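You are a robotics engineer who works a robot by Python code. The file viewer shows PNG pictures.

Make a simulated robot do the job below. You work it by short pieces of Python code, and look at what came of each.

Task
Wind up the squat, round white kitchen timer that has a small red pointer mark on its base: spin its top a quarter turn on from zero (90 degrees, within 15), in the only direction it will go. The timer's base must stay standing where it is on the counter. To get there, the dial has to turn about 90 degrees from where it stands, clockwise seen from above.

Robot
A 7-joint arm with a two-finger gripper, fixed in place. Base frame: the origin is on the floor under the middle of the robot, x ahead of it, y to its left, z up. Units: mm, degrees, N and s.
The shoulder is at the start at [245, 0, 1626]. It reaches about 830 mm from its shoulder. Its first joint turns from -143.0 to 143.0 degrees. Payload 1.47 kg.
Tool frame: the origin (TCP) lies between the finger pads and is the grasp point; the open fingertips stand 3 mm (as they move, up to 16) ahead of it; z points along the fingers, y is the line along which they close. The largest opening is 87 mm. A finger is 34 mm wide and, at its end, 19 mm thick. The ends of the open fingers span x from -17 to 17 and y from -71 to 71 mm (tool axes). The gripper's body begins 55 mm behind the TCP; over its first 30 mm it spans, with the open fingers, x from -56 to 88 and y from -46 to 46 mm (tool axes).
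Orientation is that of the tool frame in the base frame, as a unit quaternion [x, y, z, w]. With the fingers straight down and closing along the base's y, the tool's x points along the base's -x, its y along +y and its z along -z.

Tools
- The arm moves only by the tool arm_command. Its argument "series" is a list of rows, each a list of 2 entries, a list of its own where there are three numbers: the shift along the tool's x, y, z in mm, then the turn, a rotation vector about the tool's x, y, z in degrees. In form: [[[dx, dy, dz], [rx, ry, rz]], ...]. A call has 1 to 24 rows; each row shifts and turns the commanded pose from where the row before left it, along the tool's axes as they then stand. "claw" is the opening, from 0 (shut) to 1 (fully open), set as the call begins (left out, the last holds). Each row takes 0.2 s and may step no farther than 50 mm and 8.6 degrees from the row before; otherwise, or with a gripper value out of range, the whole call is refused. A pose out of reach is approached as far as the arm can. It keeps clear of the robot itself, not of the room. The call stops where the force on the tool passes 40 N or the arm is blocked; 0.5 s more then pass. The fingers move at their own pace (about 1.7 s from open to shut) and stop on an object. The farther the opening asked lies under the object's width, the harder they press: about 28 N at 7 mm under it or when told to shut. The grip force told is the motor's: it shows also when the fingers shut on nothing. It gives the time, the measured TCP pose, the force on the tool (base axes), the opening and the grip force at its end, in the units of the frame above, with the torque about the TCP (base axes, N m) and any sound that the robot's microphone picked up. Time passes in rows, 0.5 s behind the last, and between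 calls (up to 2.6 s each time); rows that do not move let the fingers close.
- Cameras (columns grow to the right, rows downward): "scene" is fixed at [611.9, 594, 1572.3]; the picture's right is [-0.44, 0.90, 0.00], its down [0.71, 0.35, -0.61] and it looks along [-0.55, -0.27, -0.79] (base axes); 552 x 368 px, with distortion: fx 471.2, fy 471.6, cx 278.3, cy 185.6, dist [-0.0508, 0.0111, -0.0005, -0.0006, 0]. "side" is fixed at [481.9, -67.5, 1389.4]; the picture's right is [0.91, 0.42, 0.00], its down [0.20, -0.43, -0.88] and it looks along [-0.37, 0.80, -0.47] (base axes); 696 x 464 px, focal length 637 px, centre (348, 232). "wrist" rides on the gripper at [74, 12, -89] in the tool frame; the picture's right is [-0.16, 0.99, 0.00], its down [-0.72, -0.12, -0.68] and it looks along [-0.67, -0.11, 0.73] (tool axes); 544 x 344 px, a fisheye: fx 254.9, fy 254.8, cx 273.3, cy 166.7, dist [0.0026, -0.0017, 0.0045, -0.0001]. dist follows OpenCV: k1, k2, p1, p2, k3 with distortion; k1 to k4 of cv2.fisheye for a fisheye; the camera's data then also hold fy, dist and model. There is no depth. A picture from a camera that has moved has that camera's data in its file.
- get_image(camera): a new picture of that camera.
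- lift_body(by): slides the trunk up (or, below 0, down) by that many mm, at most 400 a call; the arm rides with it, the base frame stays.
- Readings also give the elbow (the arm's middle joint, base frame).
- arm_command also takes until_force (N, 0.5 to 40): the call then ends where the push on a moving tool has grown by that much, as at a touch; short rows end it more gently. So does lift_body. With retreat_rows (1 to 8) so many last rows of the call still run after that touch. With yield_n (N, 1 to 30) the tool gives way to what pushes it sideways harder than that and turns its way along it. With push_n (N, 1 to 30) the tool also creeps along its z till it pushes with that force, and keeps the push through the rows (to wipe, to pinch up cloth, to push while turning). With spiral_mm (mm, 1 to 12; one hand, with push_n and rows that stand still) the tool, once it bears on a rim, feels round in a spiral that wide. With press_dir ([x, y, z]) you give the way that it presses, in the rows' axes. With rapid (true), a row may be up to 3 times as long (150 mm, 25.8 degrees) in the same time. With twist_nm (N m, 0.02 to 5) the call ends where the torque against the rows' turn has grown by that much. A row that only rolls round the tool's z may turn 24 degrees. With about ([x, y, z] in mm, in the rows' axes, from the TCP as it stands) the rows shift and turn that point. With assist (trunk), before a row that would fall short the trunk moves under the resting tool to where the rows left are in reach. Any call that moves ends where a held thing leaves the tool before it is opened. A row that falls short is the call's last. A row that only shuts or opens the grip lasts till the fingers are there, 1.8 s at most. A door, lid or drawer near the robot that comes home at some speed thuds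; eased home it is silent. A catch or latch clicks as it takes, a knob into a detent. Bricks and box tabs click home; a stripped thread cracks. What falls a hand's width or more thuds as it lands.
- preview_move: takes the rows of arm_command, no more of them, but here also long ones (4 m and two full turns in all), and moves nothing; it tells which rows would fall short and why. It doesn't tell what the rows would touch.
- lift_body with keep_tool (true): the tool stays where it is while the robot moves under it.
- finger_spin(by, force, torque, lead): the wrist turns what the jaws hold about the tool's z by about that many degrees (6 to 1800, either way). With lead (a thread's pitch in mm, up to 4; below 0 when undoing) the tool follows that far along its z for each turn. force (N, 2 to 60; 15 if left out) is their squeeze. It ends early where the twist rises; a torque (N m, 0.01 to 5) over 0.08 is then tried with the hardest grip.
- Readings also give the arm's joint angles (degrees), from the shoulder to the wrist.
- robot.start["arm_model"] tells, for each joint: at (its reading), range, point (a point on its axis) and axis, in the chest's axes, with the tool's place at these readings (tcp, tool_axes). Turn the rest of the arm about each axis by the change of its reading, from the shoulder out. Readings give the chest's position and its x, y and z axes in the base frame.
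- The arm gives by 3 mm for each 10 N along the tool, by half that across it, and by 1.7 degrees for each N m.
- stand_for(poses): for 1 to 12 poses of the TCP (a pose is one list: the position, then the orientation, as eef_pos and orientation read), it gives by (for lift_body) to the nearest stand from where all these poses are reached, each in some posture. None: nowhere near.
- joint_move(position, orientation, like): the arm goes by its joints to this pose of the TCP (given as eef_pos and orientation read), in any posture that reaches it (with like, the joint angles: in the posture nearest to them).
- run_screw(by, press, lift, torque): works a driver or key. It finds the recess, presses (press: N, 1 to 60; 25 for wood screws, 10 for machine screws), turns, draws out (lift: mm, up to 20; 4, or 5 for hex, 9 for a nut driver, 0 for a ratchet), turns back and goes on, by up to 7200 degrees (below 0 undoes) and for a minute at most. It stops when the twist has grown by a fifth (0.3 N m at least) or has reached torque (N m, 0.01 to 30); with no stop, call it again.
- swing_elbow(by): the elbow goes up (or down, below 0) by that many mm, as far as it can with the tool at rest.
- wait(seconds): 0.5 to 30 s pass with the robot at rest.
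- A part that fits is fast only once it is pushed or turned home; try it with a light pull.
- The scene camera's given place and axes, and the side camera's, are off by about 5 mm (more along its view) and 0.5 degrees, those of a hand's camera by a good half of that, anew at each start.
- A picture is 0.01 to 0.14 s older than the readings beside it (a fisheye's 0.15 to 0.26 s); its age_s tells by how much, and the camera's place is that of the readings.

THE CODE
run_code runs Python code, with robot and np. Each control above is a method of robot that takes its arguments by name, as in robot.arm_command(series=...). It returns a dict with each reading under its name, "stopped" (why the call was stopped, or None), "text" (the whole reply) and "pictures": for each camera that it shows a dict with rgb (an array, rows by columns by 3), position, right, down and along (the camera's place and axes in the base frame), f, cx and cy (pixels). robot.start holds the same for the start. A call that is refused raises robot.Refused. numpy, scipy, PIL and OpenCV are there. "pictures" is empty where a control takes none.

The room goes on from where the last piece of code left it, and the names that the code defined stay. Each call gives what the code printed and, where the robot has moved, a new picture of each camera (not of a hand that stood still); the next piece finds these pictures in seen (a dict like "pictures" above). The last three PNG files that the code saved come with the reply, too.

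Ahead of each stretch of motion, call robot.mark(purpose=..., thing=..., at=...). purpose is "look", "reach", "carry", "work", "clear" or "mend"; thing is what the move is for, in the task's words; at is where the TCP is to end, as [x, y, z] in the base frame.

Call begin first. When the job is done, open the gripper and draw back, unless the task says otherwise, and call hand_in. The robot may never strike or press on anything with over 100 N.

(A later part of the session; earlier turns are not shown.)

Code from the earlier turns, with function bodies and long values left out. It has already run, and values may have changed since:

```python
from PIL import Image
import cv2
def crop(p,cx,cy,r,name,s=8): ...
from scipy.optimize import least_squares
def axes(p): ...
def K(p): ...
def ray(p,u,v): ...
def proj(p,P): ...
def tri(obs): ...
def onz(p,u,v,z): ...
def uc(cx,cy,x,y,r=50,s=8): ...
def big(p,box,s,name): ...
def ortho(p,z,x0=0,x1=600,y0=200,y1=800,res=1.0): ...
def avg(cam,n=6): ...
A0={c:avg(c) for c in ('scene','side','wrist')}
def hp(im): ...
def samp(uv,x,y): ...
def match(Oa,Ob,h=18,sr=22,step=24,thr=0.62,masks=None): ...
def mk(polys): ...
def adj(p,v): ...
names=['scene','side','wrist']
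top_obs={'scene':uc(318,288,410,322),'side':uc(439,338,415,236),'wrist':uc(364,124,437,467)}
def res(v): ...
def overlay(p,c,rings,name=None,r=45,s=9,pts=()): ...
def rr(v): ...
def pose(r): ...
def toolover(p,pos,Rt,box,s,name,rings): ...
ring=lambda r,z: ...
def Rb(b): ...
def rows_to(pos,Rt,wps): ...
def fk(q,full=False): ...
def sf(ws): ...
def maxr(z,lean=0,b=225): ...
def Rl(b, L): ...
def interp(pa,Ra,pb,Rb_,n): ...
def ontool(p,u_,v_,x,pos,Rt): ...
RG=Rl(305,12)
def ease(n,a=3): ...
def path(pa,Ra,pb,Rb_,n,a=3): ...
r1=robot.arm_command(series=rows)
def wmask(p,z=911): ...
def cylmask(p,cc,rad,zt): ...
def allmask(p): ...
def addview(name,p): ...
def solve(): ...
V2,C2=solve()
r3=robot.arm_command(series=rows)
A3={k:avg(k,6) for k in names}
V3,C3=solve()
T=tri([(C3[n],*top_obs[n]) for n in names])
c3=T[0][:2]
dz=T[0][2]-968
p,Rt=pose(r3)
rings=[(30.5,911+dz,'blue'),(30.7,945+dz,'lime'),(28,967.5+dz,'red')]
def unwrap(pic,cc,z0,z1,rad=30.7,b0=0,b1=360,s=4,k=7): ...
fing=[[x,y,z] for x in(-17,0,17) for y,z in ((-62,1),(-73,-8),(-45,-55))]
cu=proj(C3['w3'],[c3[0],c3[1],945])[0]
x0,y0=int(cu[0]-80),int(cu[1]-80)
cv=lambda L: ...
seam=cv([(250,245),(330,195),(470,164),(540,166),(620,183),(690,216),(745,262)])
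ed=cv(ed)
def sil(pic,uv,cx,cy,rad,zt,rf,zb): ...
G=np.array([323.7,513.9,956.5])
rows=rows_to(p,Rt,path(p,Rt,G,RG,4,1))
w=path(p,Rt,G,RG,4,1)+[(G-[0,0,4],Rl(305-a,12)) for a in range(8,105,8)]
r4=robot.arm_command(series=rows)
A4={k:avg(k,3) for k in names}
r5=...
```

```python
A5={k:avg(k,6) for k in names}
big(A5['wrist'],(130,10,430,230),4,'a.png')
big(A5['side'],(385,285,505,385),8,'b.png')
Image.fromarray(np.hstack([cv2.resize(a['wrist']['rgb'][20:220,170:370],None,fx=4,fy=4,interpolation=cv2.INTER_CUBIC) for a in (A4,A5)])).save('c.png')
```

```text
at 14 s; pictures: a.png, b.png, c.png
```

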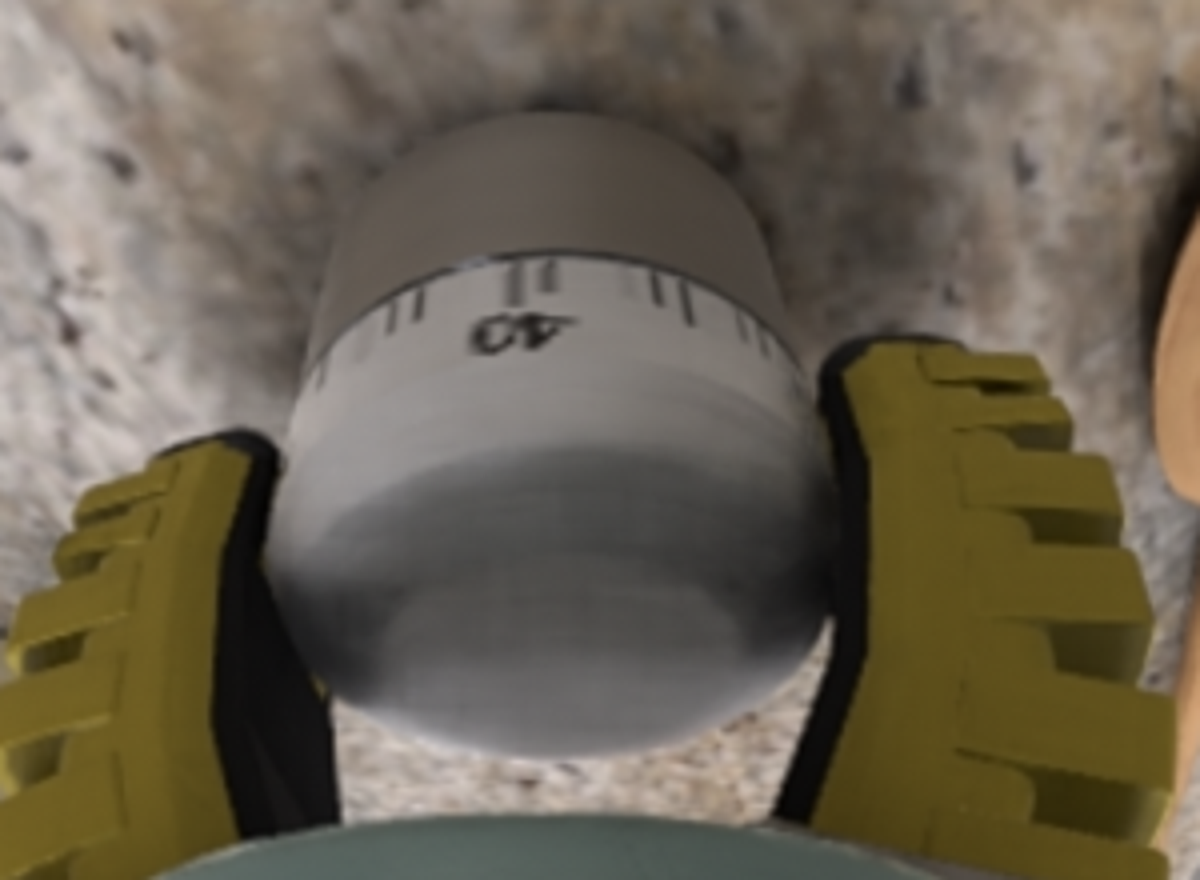

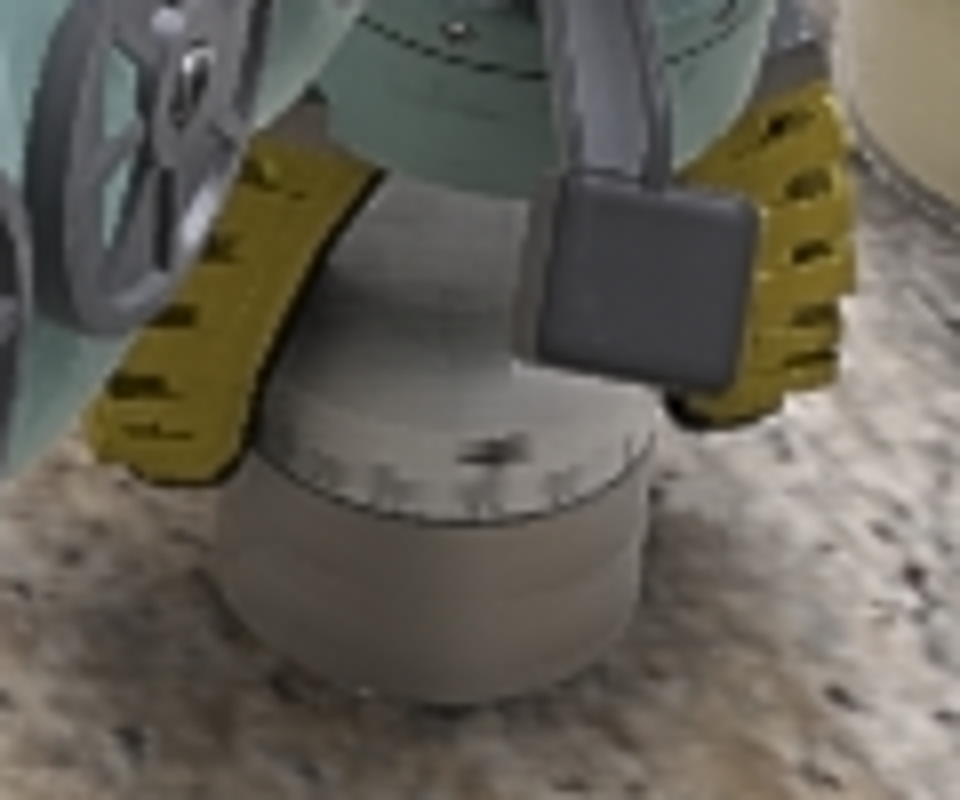

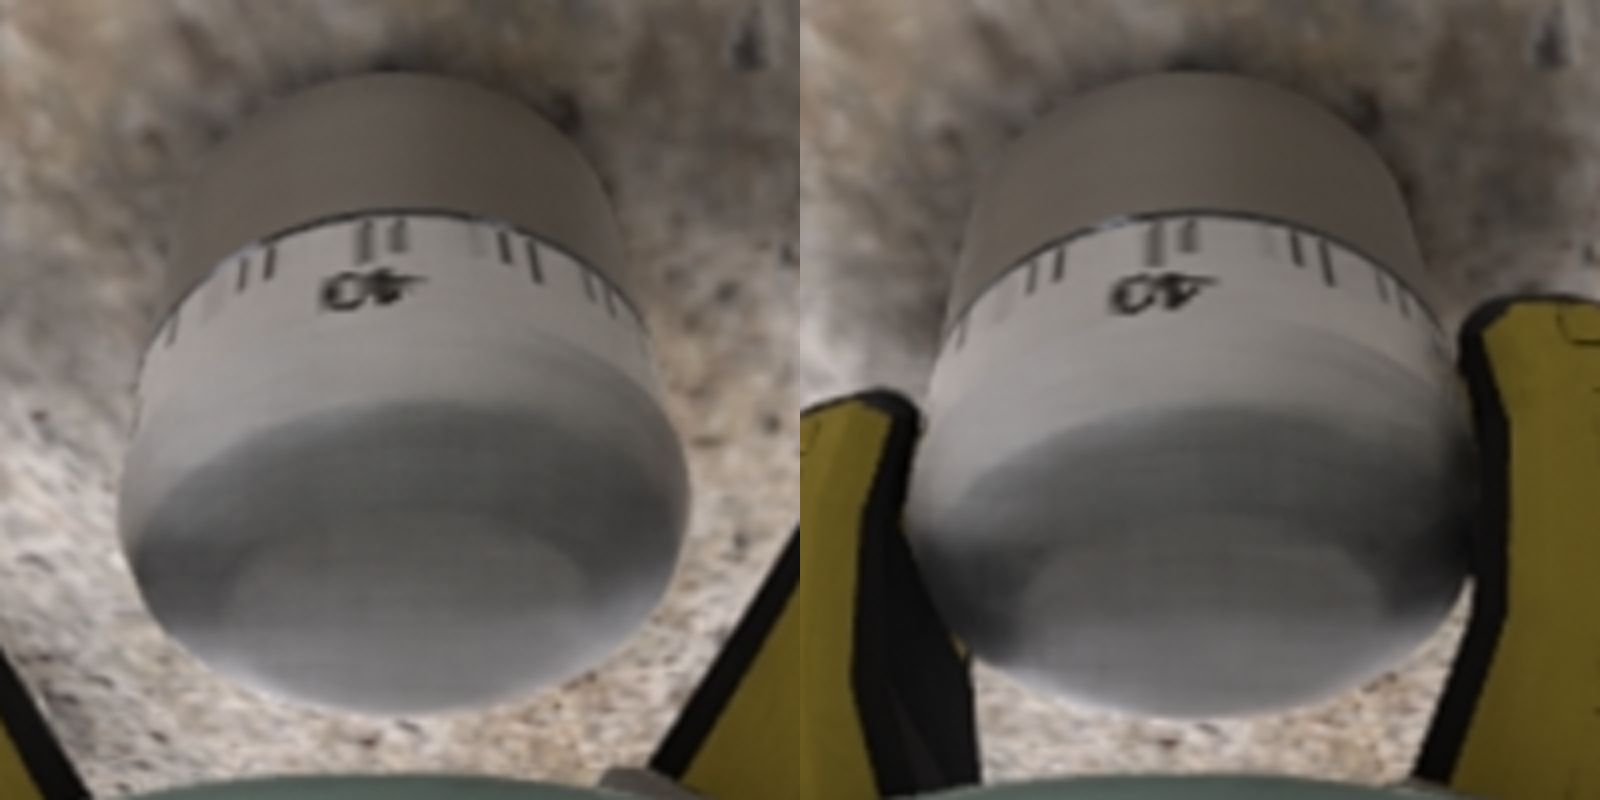

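```python
p,Rt=pose(r5)
dn=Rt.inv().apply([0,0,-1.]);print(dn)
Z=[[0,0,0],[0,0,0]]
turn=lambda L:[[[0,0,0],(dn*a).tolist()] for a in L]
robot.mark(purpose="work",thing="the top of the white kitchen timer",at=[323.5,513.7,955])
r6=robot.arm_command(series=[Z]*4+turn([3,6,7,7,4]),push_n=10,press_dir=dn.tolist(),twist_nm=0.6)
print(r6['text'])
A6={k:avg(k,6) for k in names}
def pair(L,cam,box,s,name):
    Image.fromarray(np.hstack([cv2.resize(a[cam]['rgb'][box[1]:box[3],box[0]:box[2]],None,fx=s,fy=s,interpolation=cv2.INTER_CUBIC) for a in L])).save(name)
pair((A0,A6),'scene',(280,255,360,335),9,'a.png')
pair((A0,A6),'side',(400,300,480,380),9,'b.png')
pair((A5,A6),'wrist',(170,20,370,220),4,'c.png')
```

```text
[0.20920001 0.00124958 0.97787207]
t: 16.1
eef_pos: [324.0, 514.7, 955.1]
orientation: [0.752, -0.65, -0.082, -0.071]
wrist_force: [-1.7, -0.3, 9.0]
moment: [-0.17, 0.1, 0.06]
grip_width: 59.6
grasp_force: 26.5
joint angles: [-48.9, 34.0, -21.6, -5.0, 10.4, -22.3, -9.0]
elbow: [331.6, 319.5, 1216.5]
joints allow a turn about the tool's z of: [200.0, -160.0]
trunk travel left (down, up): [-626.0, 614.0]
chest position: [-0.5, 0.4, 1247.7]
chest axes: [[1.0, 0.0, 0.0005], [0.0, 1.0, 0.0008], [-0.0005, -0.0008, 1.0]]
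at 16 s; pictures: scene, wrist, side, a.png, b.png, c.png
```

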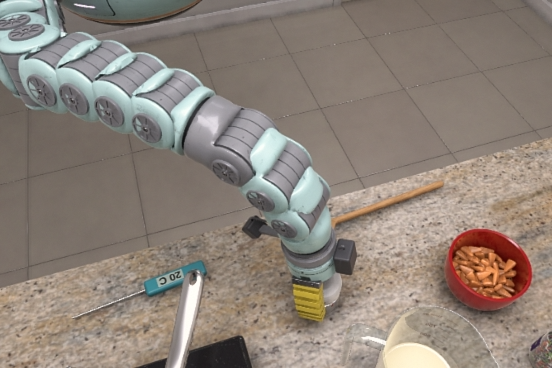

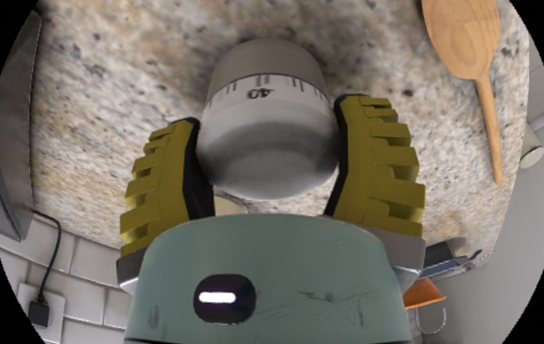

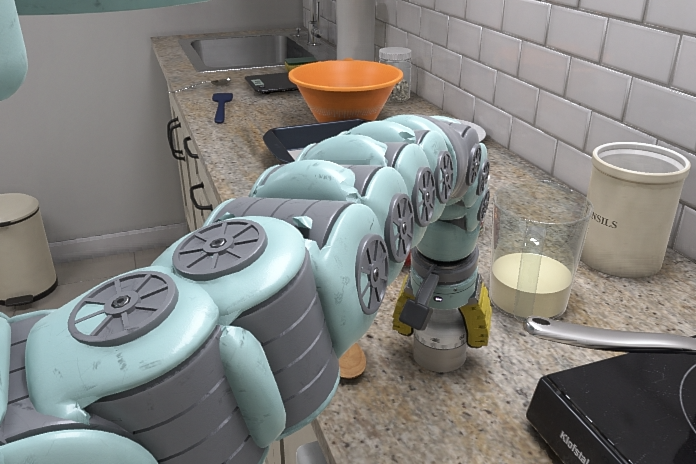

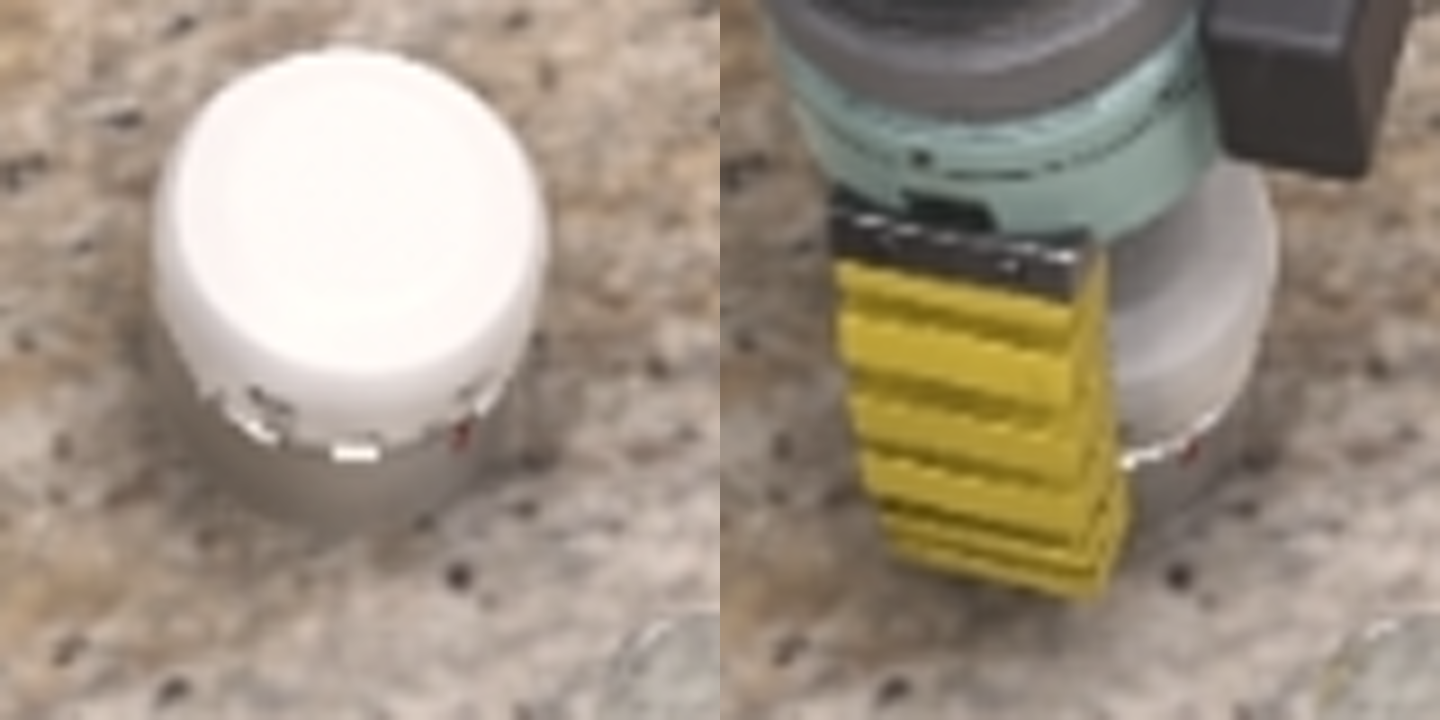

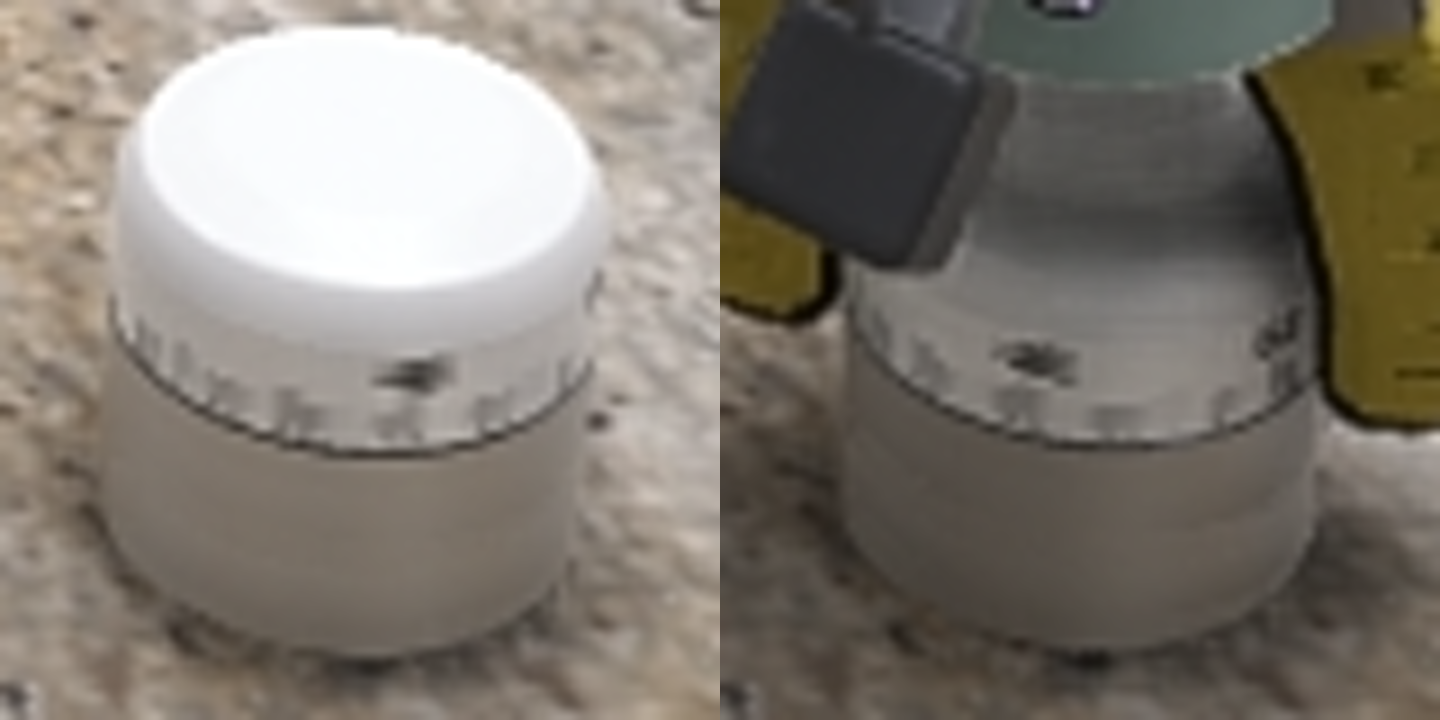

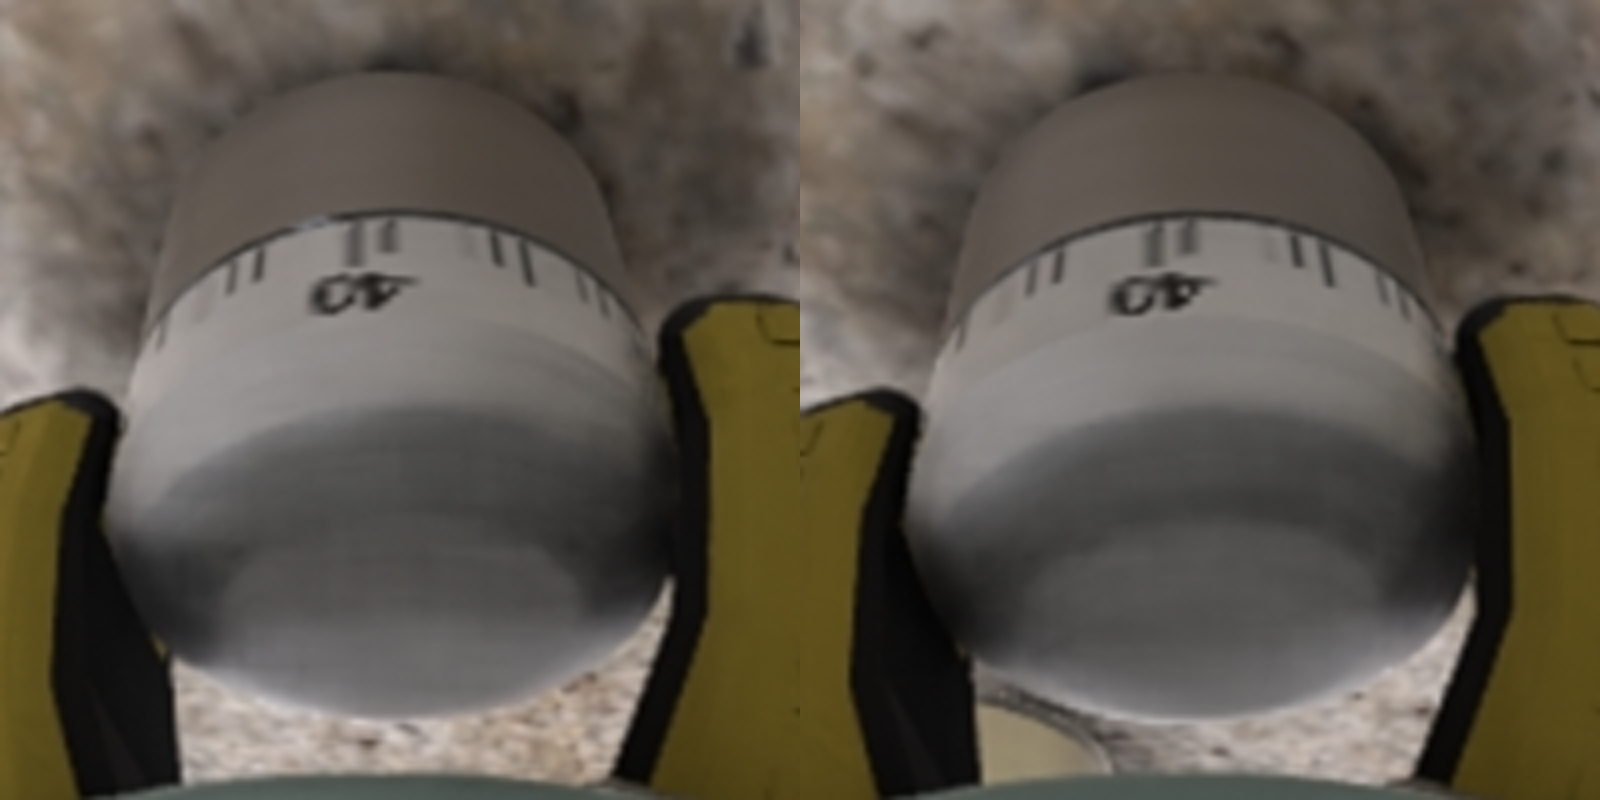

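```python
def bearing(r):
    x=pose(r)[1].apply([1,0,0]);return np.degrees(np.arctan2(x[1],x[0]))%360
print(bearing(r5),bearing(r6))
rows=turn([3,6,7,7,7,7,7,7,6,4.5,2.5])
pv=robot.preview_move(series=rows)['text'];print(pv)
if 'every row' in pv:
    robot.mark(purpose="work",thing="the top of the white kitchen timer",at=[324,514,955])
    r7=robot.arm_command(series=rows,push_n=11,press_dir=dn.tolist(),twist_nm=0.6)
    print(r7['text'],bearing(r5)-bearing(r7))
    A7={k:avg(k,6) for k in names}
    pair((A0,A7),'scene',(280,255,360,335),9,'a.png')
    pair((A0,A7),'side',(400,300,480,380),9,'b.png')
    pair((A5,A7),'wrist',(170,20,370,220),4,'c.png')
```

```text
305.1243523031705 278.32341952402595
every row is in reach
t: 18.6
eef_pos: [325.2, 516.3, 956.4]
orientation: [-0.291, 0.951, 0.03, 0.102]
wrist_force: [2.8, -1.3, 7.1]
moment: [-0.03, 0.11, 0.06]
grip_width: 59.6
grasp_force: 27.1
joint angles: [-69.0, 34.3, -11.9, -6.2, -5.4, -23.6, 60.0]
elbow: [284.6, 340.6, 1224.4]
joints allow a turn about the tool's z of: [120.0, -230.0]
trunk travel left (down, up): [-626.0, 614.0]
chest position: [0.3, 1.4, 1249.2]
chest axes: [[1.0, 0.0, 0.0008], [0.0, 1.0, 0.0006], [-0.0008, -0.0006, 1.0]] 91.08235958830008
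at 19 s; pictures: scene, wrist, side, a.png, b.png, c.png
```

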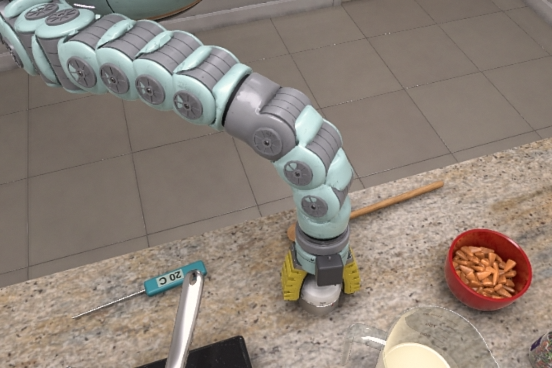

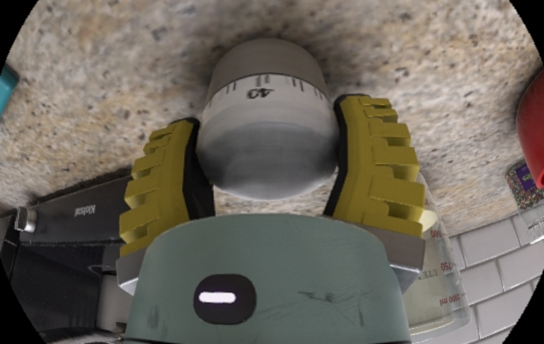

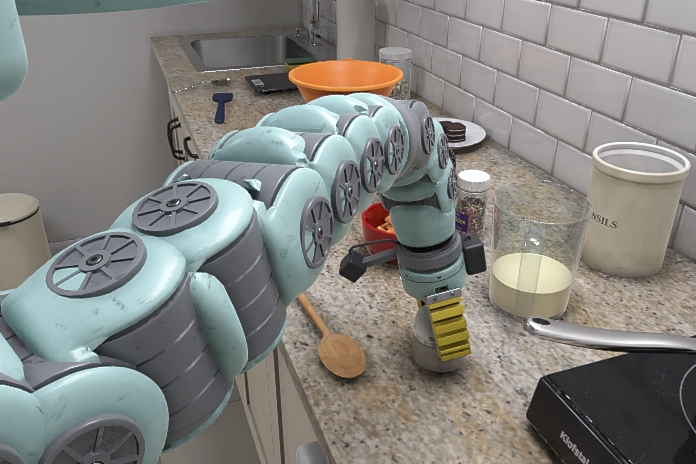

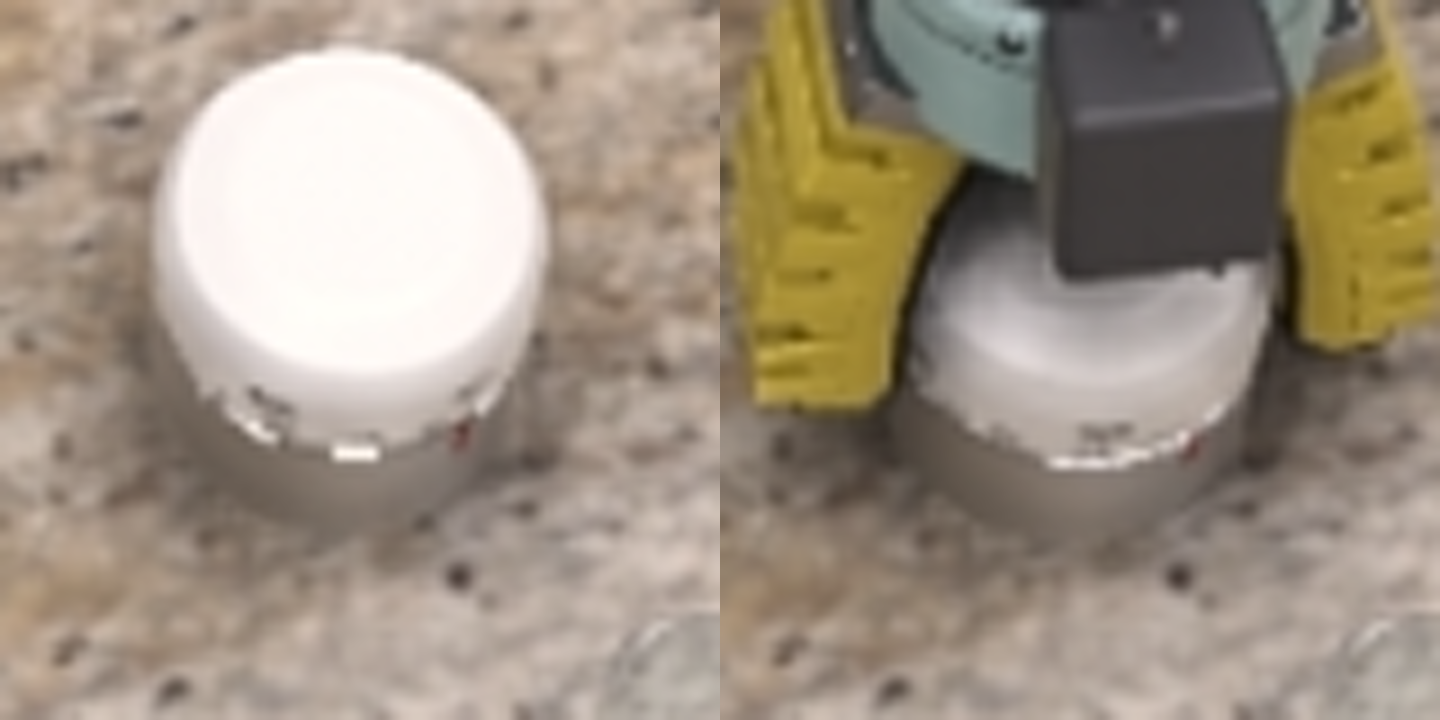

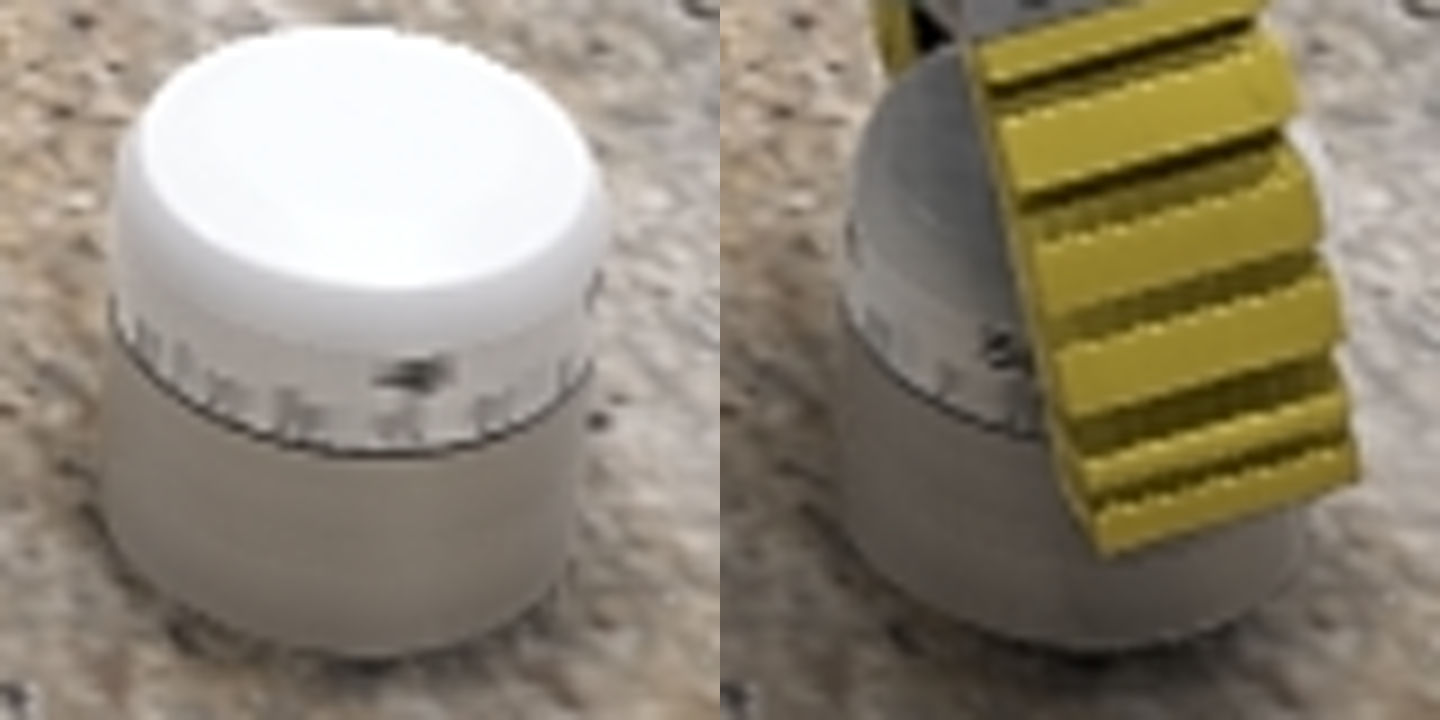

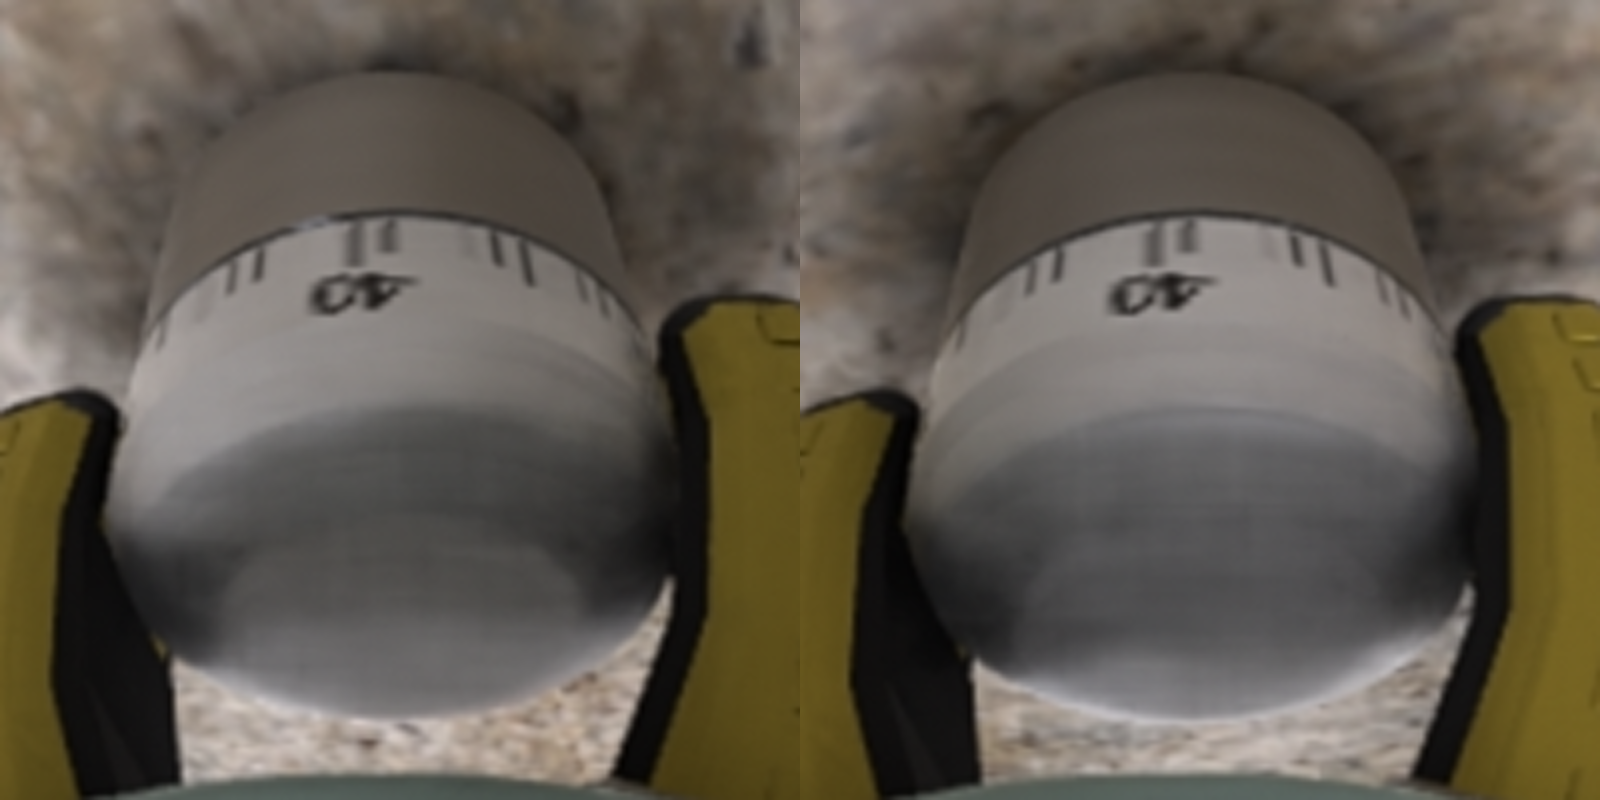

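```python
p,Rt=pose(r7)
E=np.array([308,498,1075.])
rows=rows_to(p,Rt,path(p,Rt,E,Rt,7,2))
pv=robot.preview_move(series=rows)['text'];print(pv)
if 'every row' in pv:
    robot.mark(purpose="clear",thing="the white kitchen timer",at=E.tolist())
    r8=robot.arm_command(series=[Z],claw=1.0);print(r8['text'])
    if r8['grip_width']>75:
        r9=robot.arm_command(series=rows);print(r9['text'])
        A9={k:avg(k,6) for k in names}
        pair((A0,A9),'scene',(280,255,360,335),9,'a.png')
        pair((A0,A9),'side',(400,300,480,380),9,'b.png')
        C9={n:adj(A9[n],V3[6*i:6*i+6]) for i,n in enumerate(names)}
        c9=c3+[1.5,2.2]
        Image.fromarray(np.vstack([unwrap(C3['scene'],c3,928,958,31.3),unwrap(C9['scene'],c9,928,958,31.3),unwrap(C3['side'],c3,928,958,31.3),unwrap(C9['side'],c9,928,958,31.3),unwrap(C9['wrist'],c9,928,958,31.3)])).save('c.png')
```

```text
every row is in reach
t: 20.0
eef_pos: [323.7, 516.4, 954.1]
orientation: [-0.291, 0.951, 0.03, 0.101]
wrist_force: [-0.2, 0.1, 0.2]
mean force: [0.13, -0.06, 0.51]
moment: [-0.04, 0.02, 0.02]
grip_width: 87.2
grasp_force: 0.0
joint angles: [-69.0, 34.3, -11.9, -6.1, -5.5, -23.6, 60.0]
elbow: [284.5, 339.8, 1222.0]
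joints allow a turn about the tool's z of: [120.0, -230.0]
trunk travel left (down, up): [-624.0, 616.0]
chest position: [-0.2, 1.0, 1249.2]
chest axes: [[1.0, 0.0, 0.0], [0.0, 1.0, 0.0], [0.0, 0.0, 1.0]]
t: 21.9
eef_pos: [307.4, 495.2, 1067.7]
orientation: [-0.291, 0.951, 0.029, 0.099]
wrist_force: [0.1, 0.1, -0.1]
moment: [-0.05, 0.02, -0.03]
grip_width: 87.2
grasp_force: 0.0
joint angles: [-49.5, 34.4, -24.9, 3.5, -0.7, -35.9, 64.5]
elbow: [296.0, 311.2, 1254.9]
joints allow a turn about the tool's z of: [110.0, -230.0]
trunk travel left (down, up): [-624.0, 616.0]
chest position: [-0.7, -0.1, 1246.0]
chest axes: [[1.0, 0.0, 0.0], [0.0, 1.0, 0.0], [0.0, 0.0, 1.0]]
at 22 s; pictures: scene, wrist, side, a.png, b.png, c.png
```

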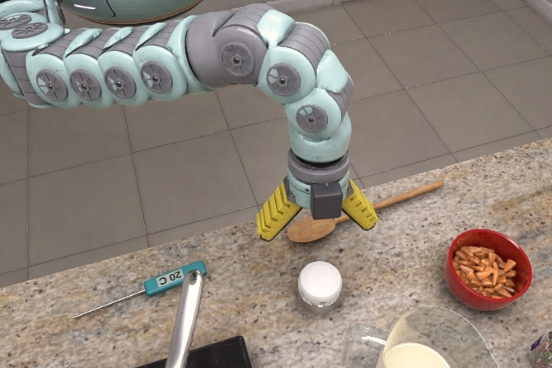

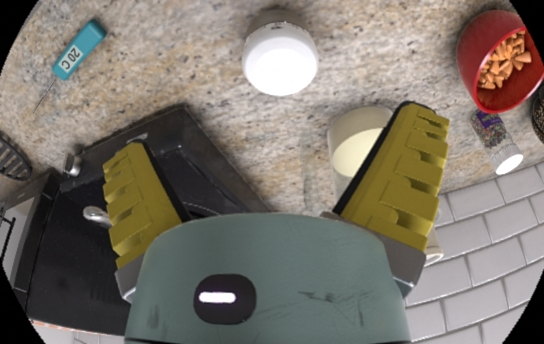

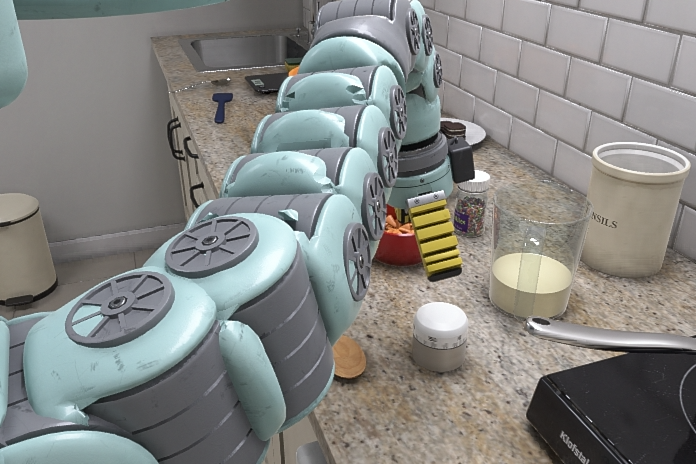

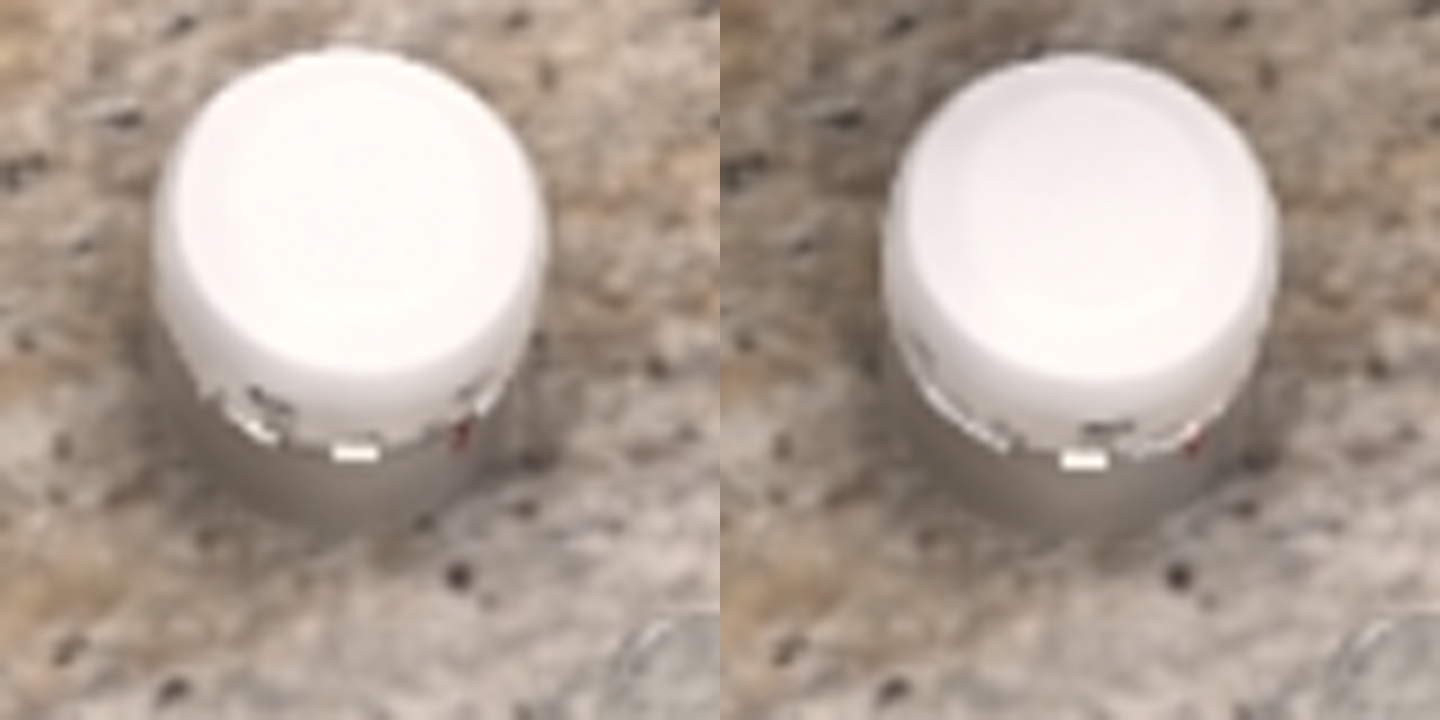

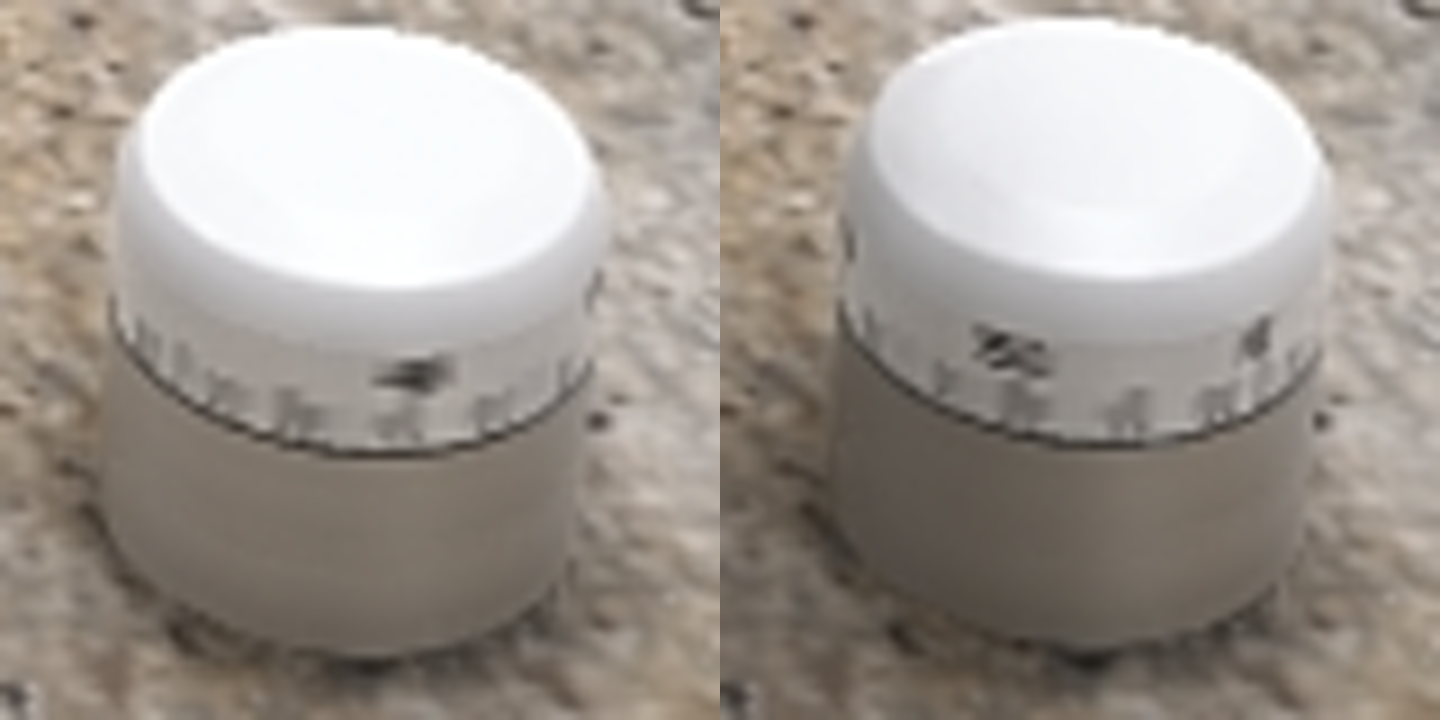

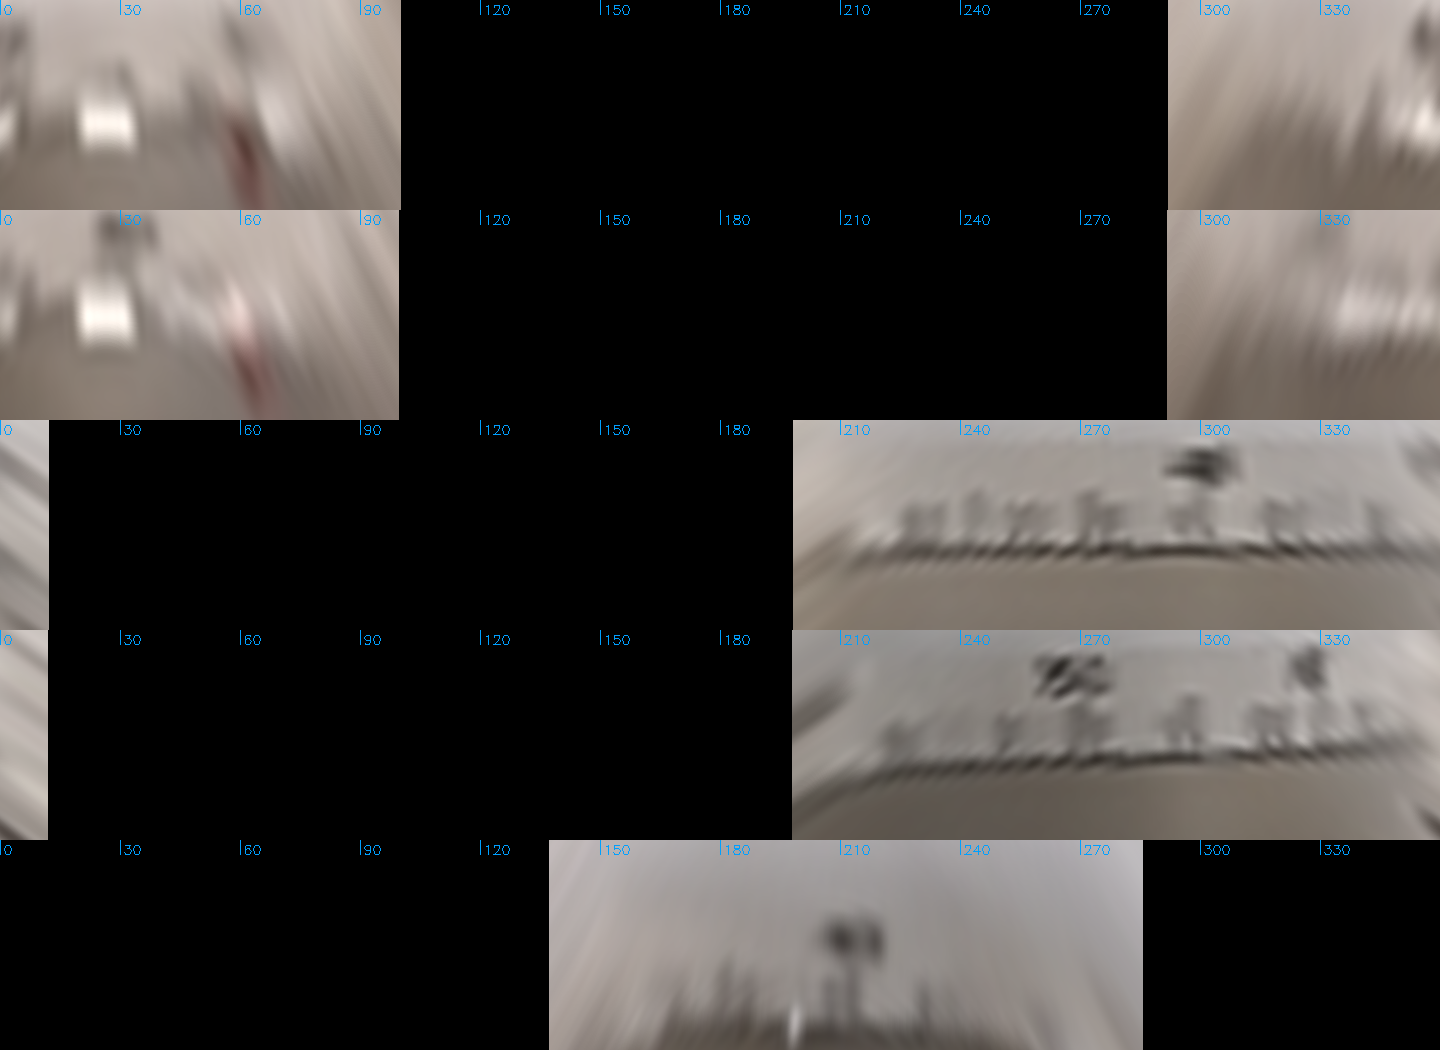

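Request:
hand_in()

```text
Handed in.
```

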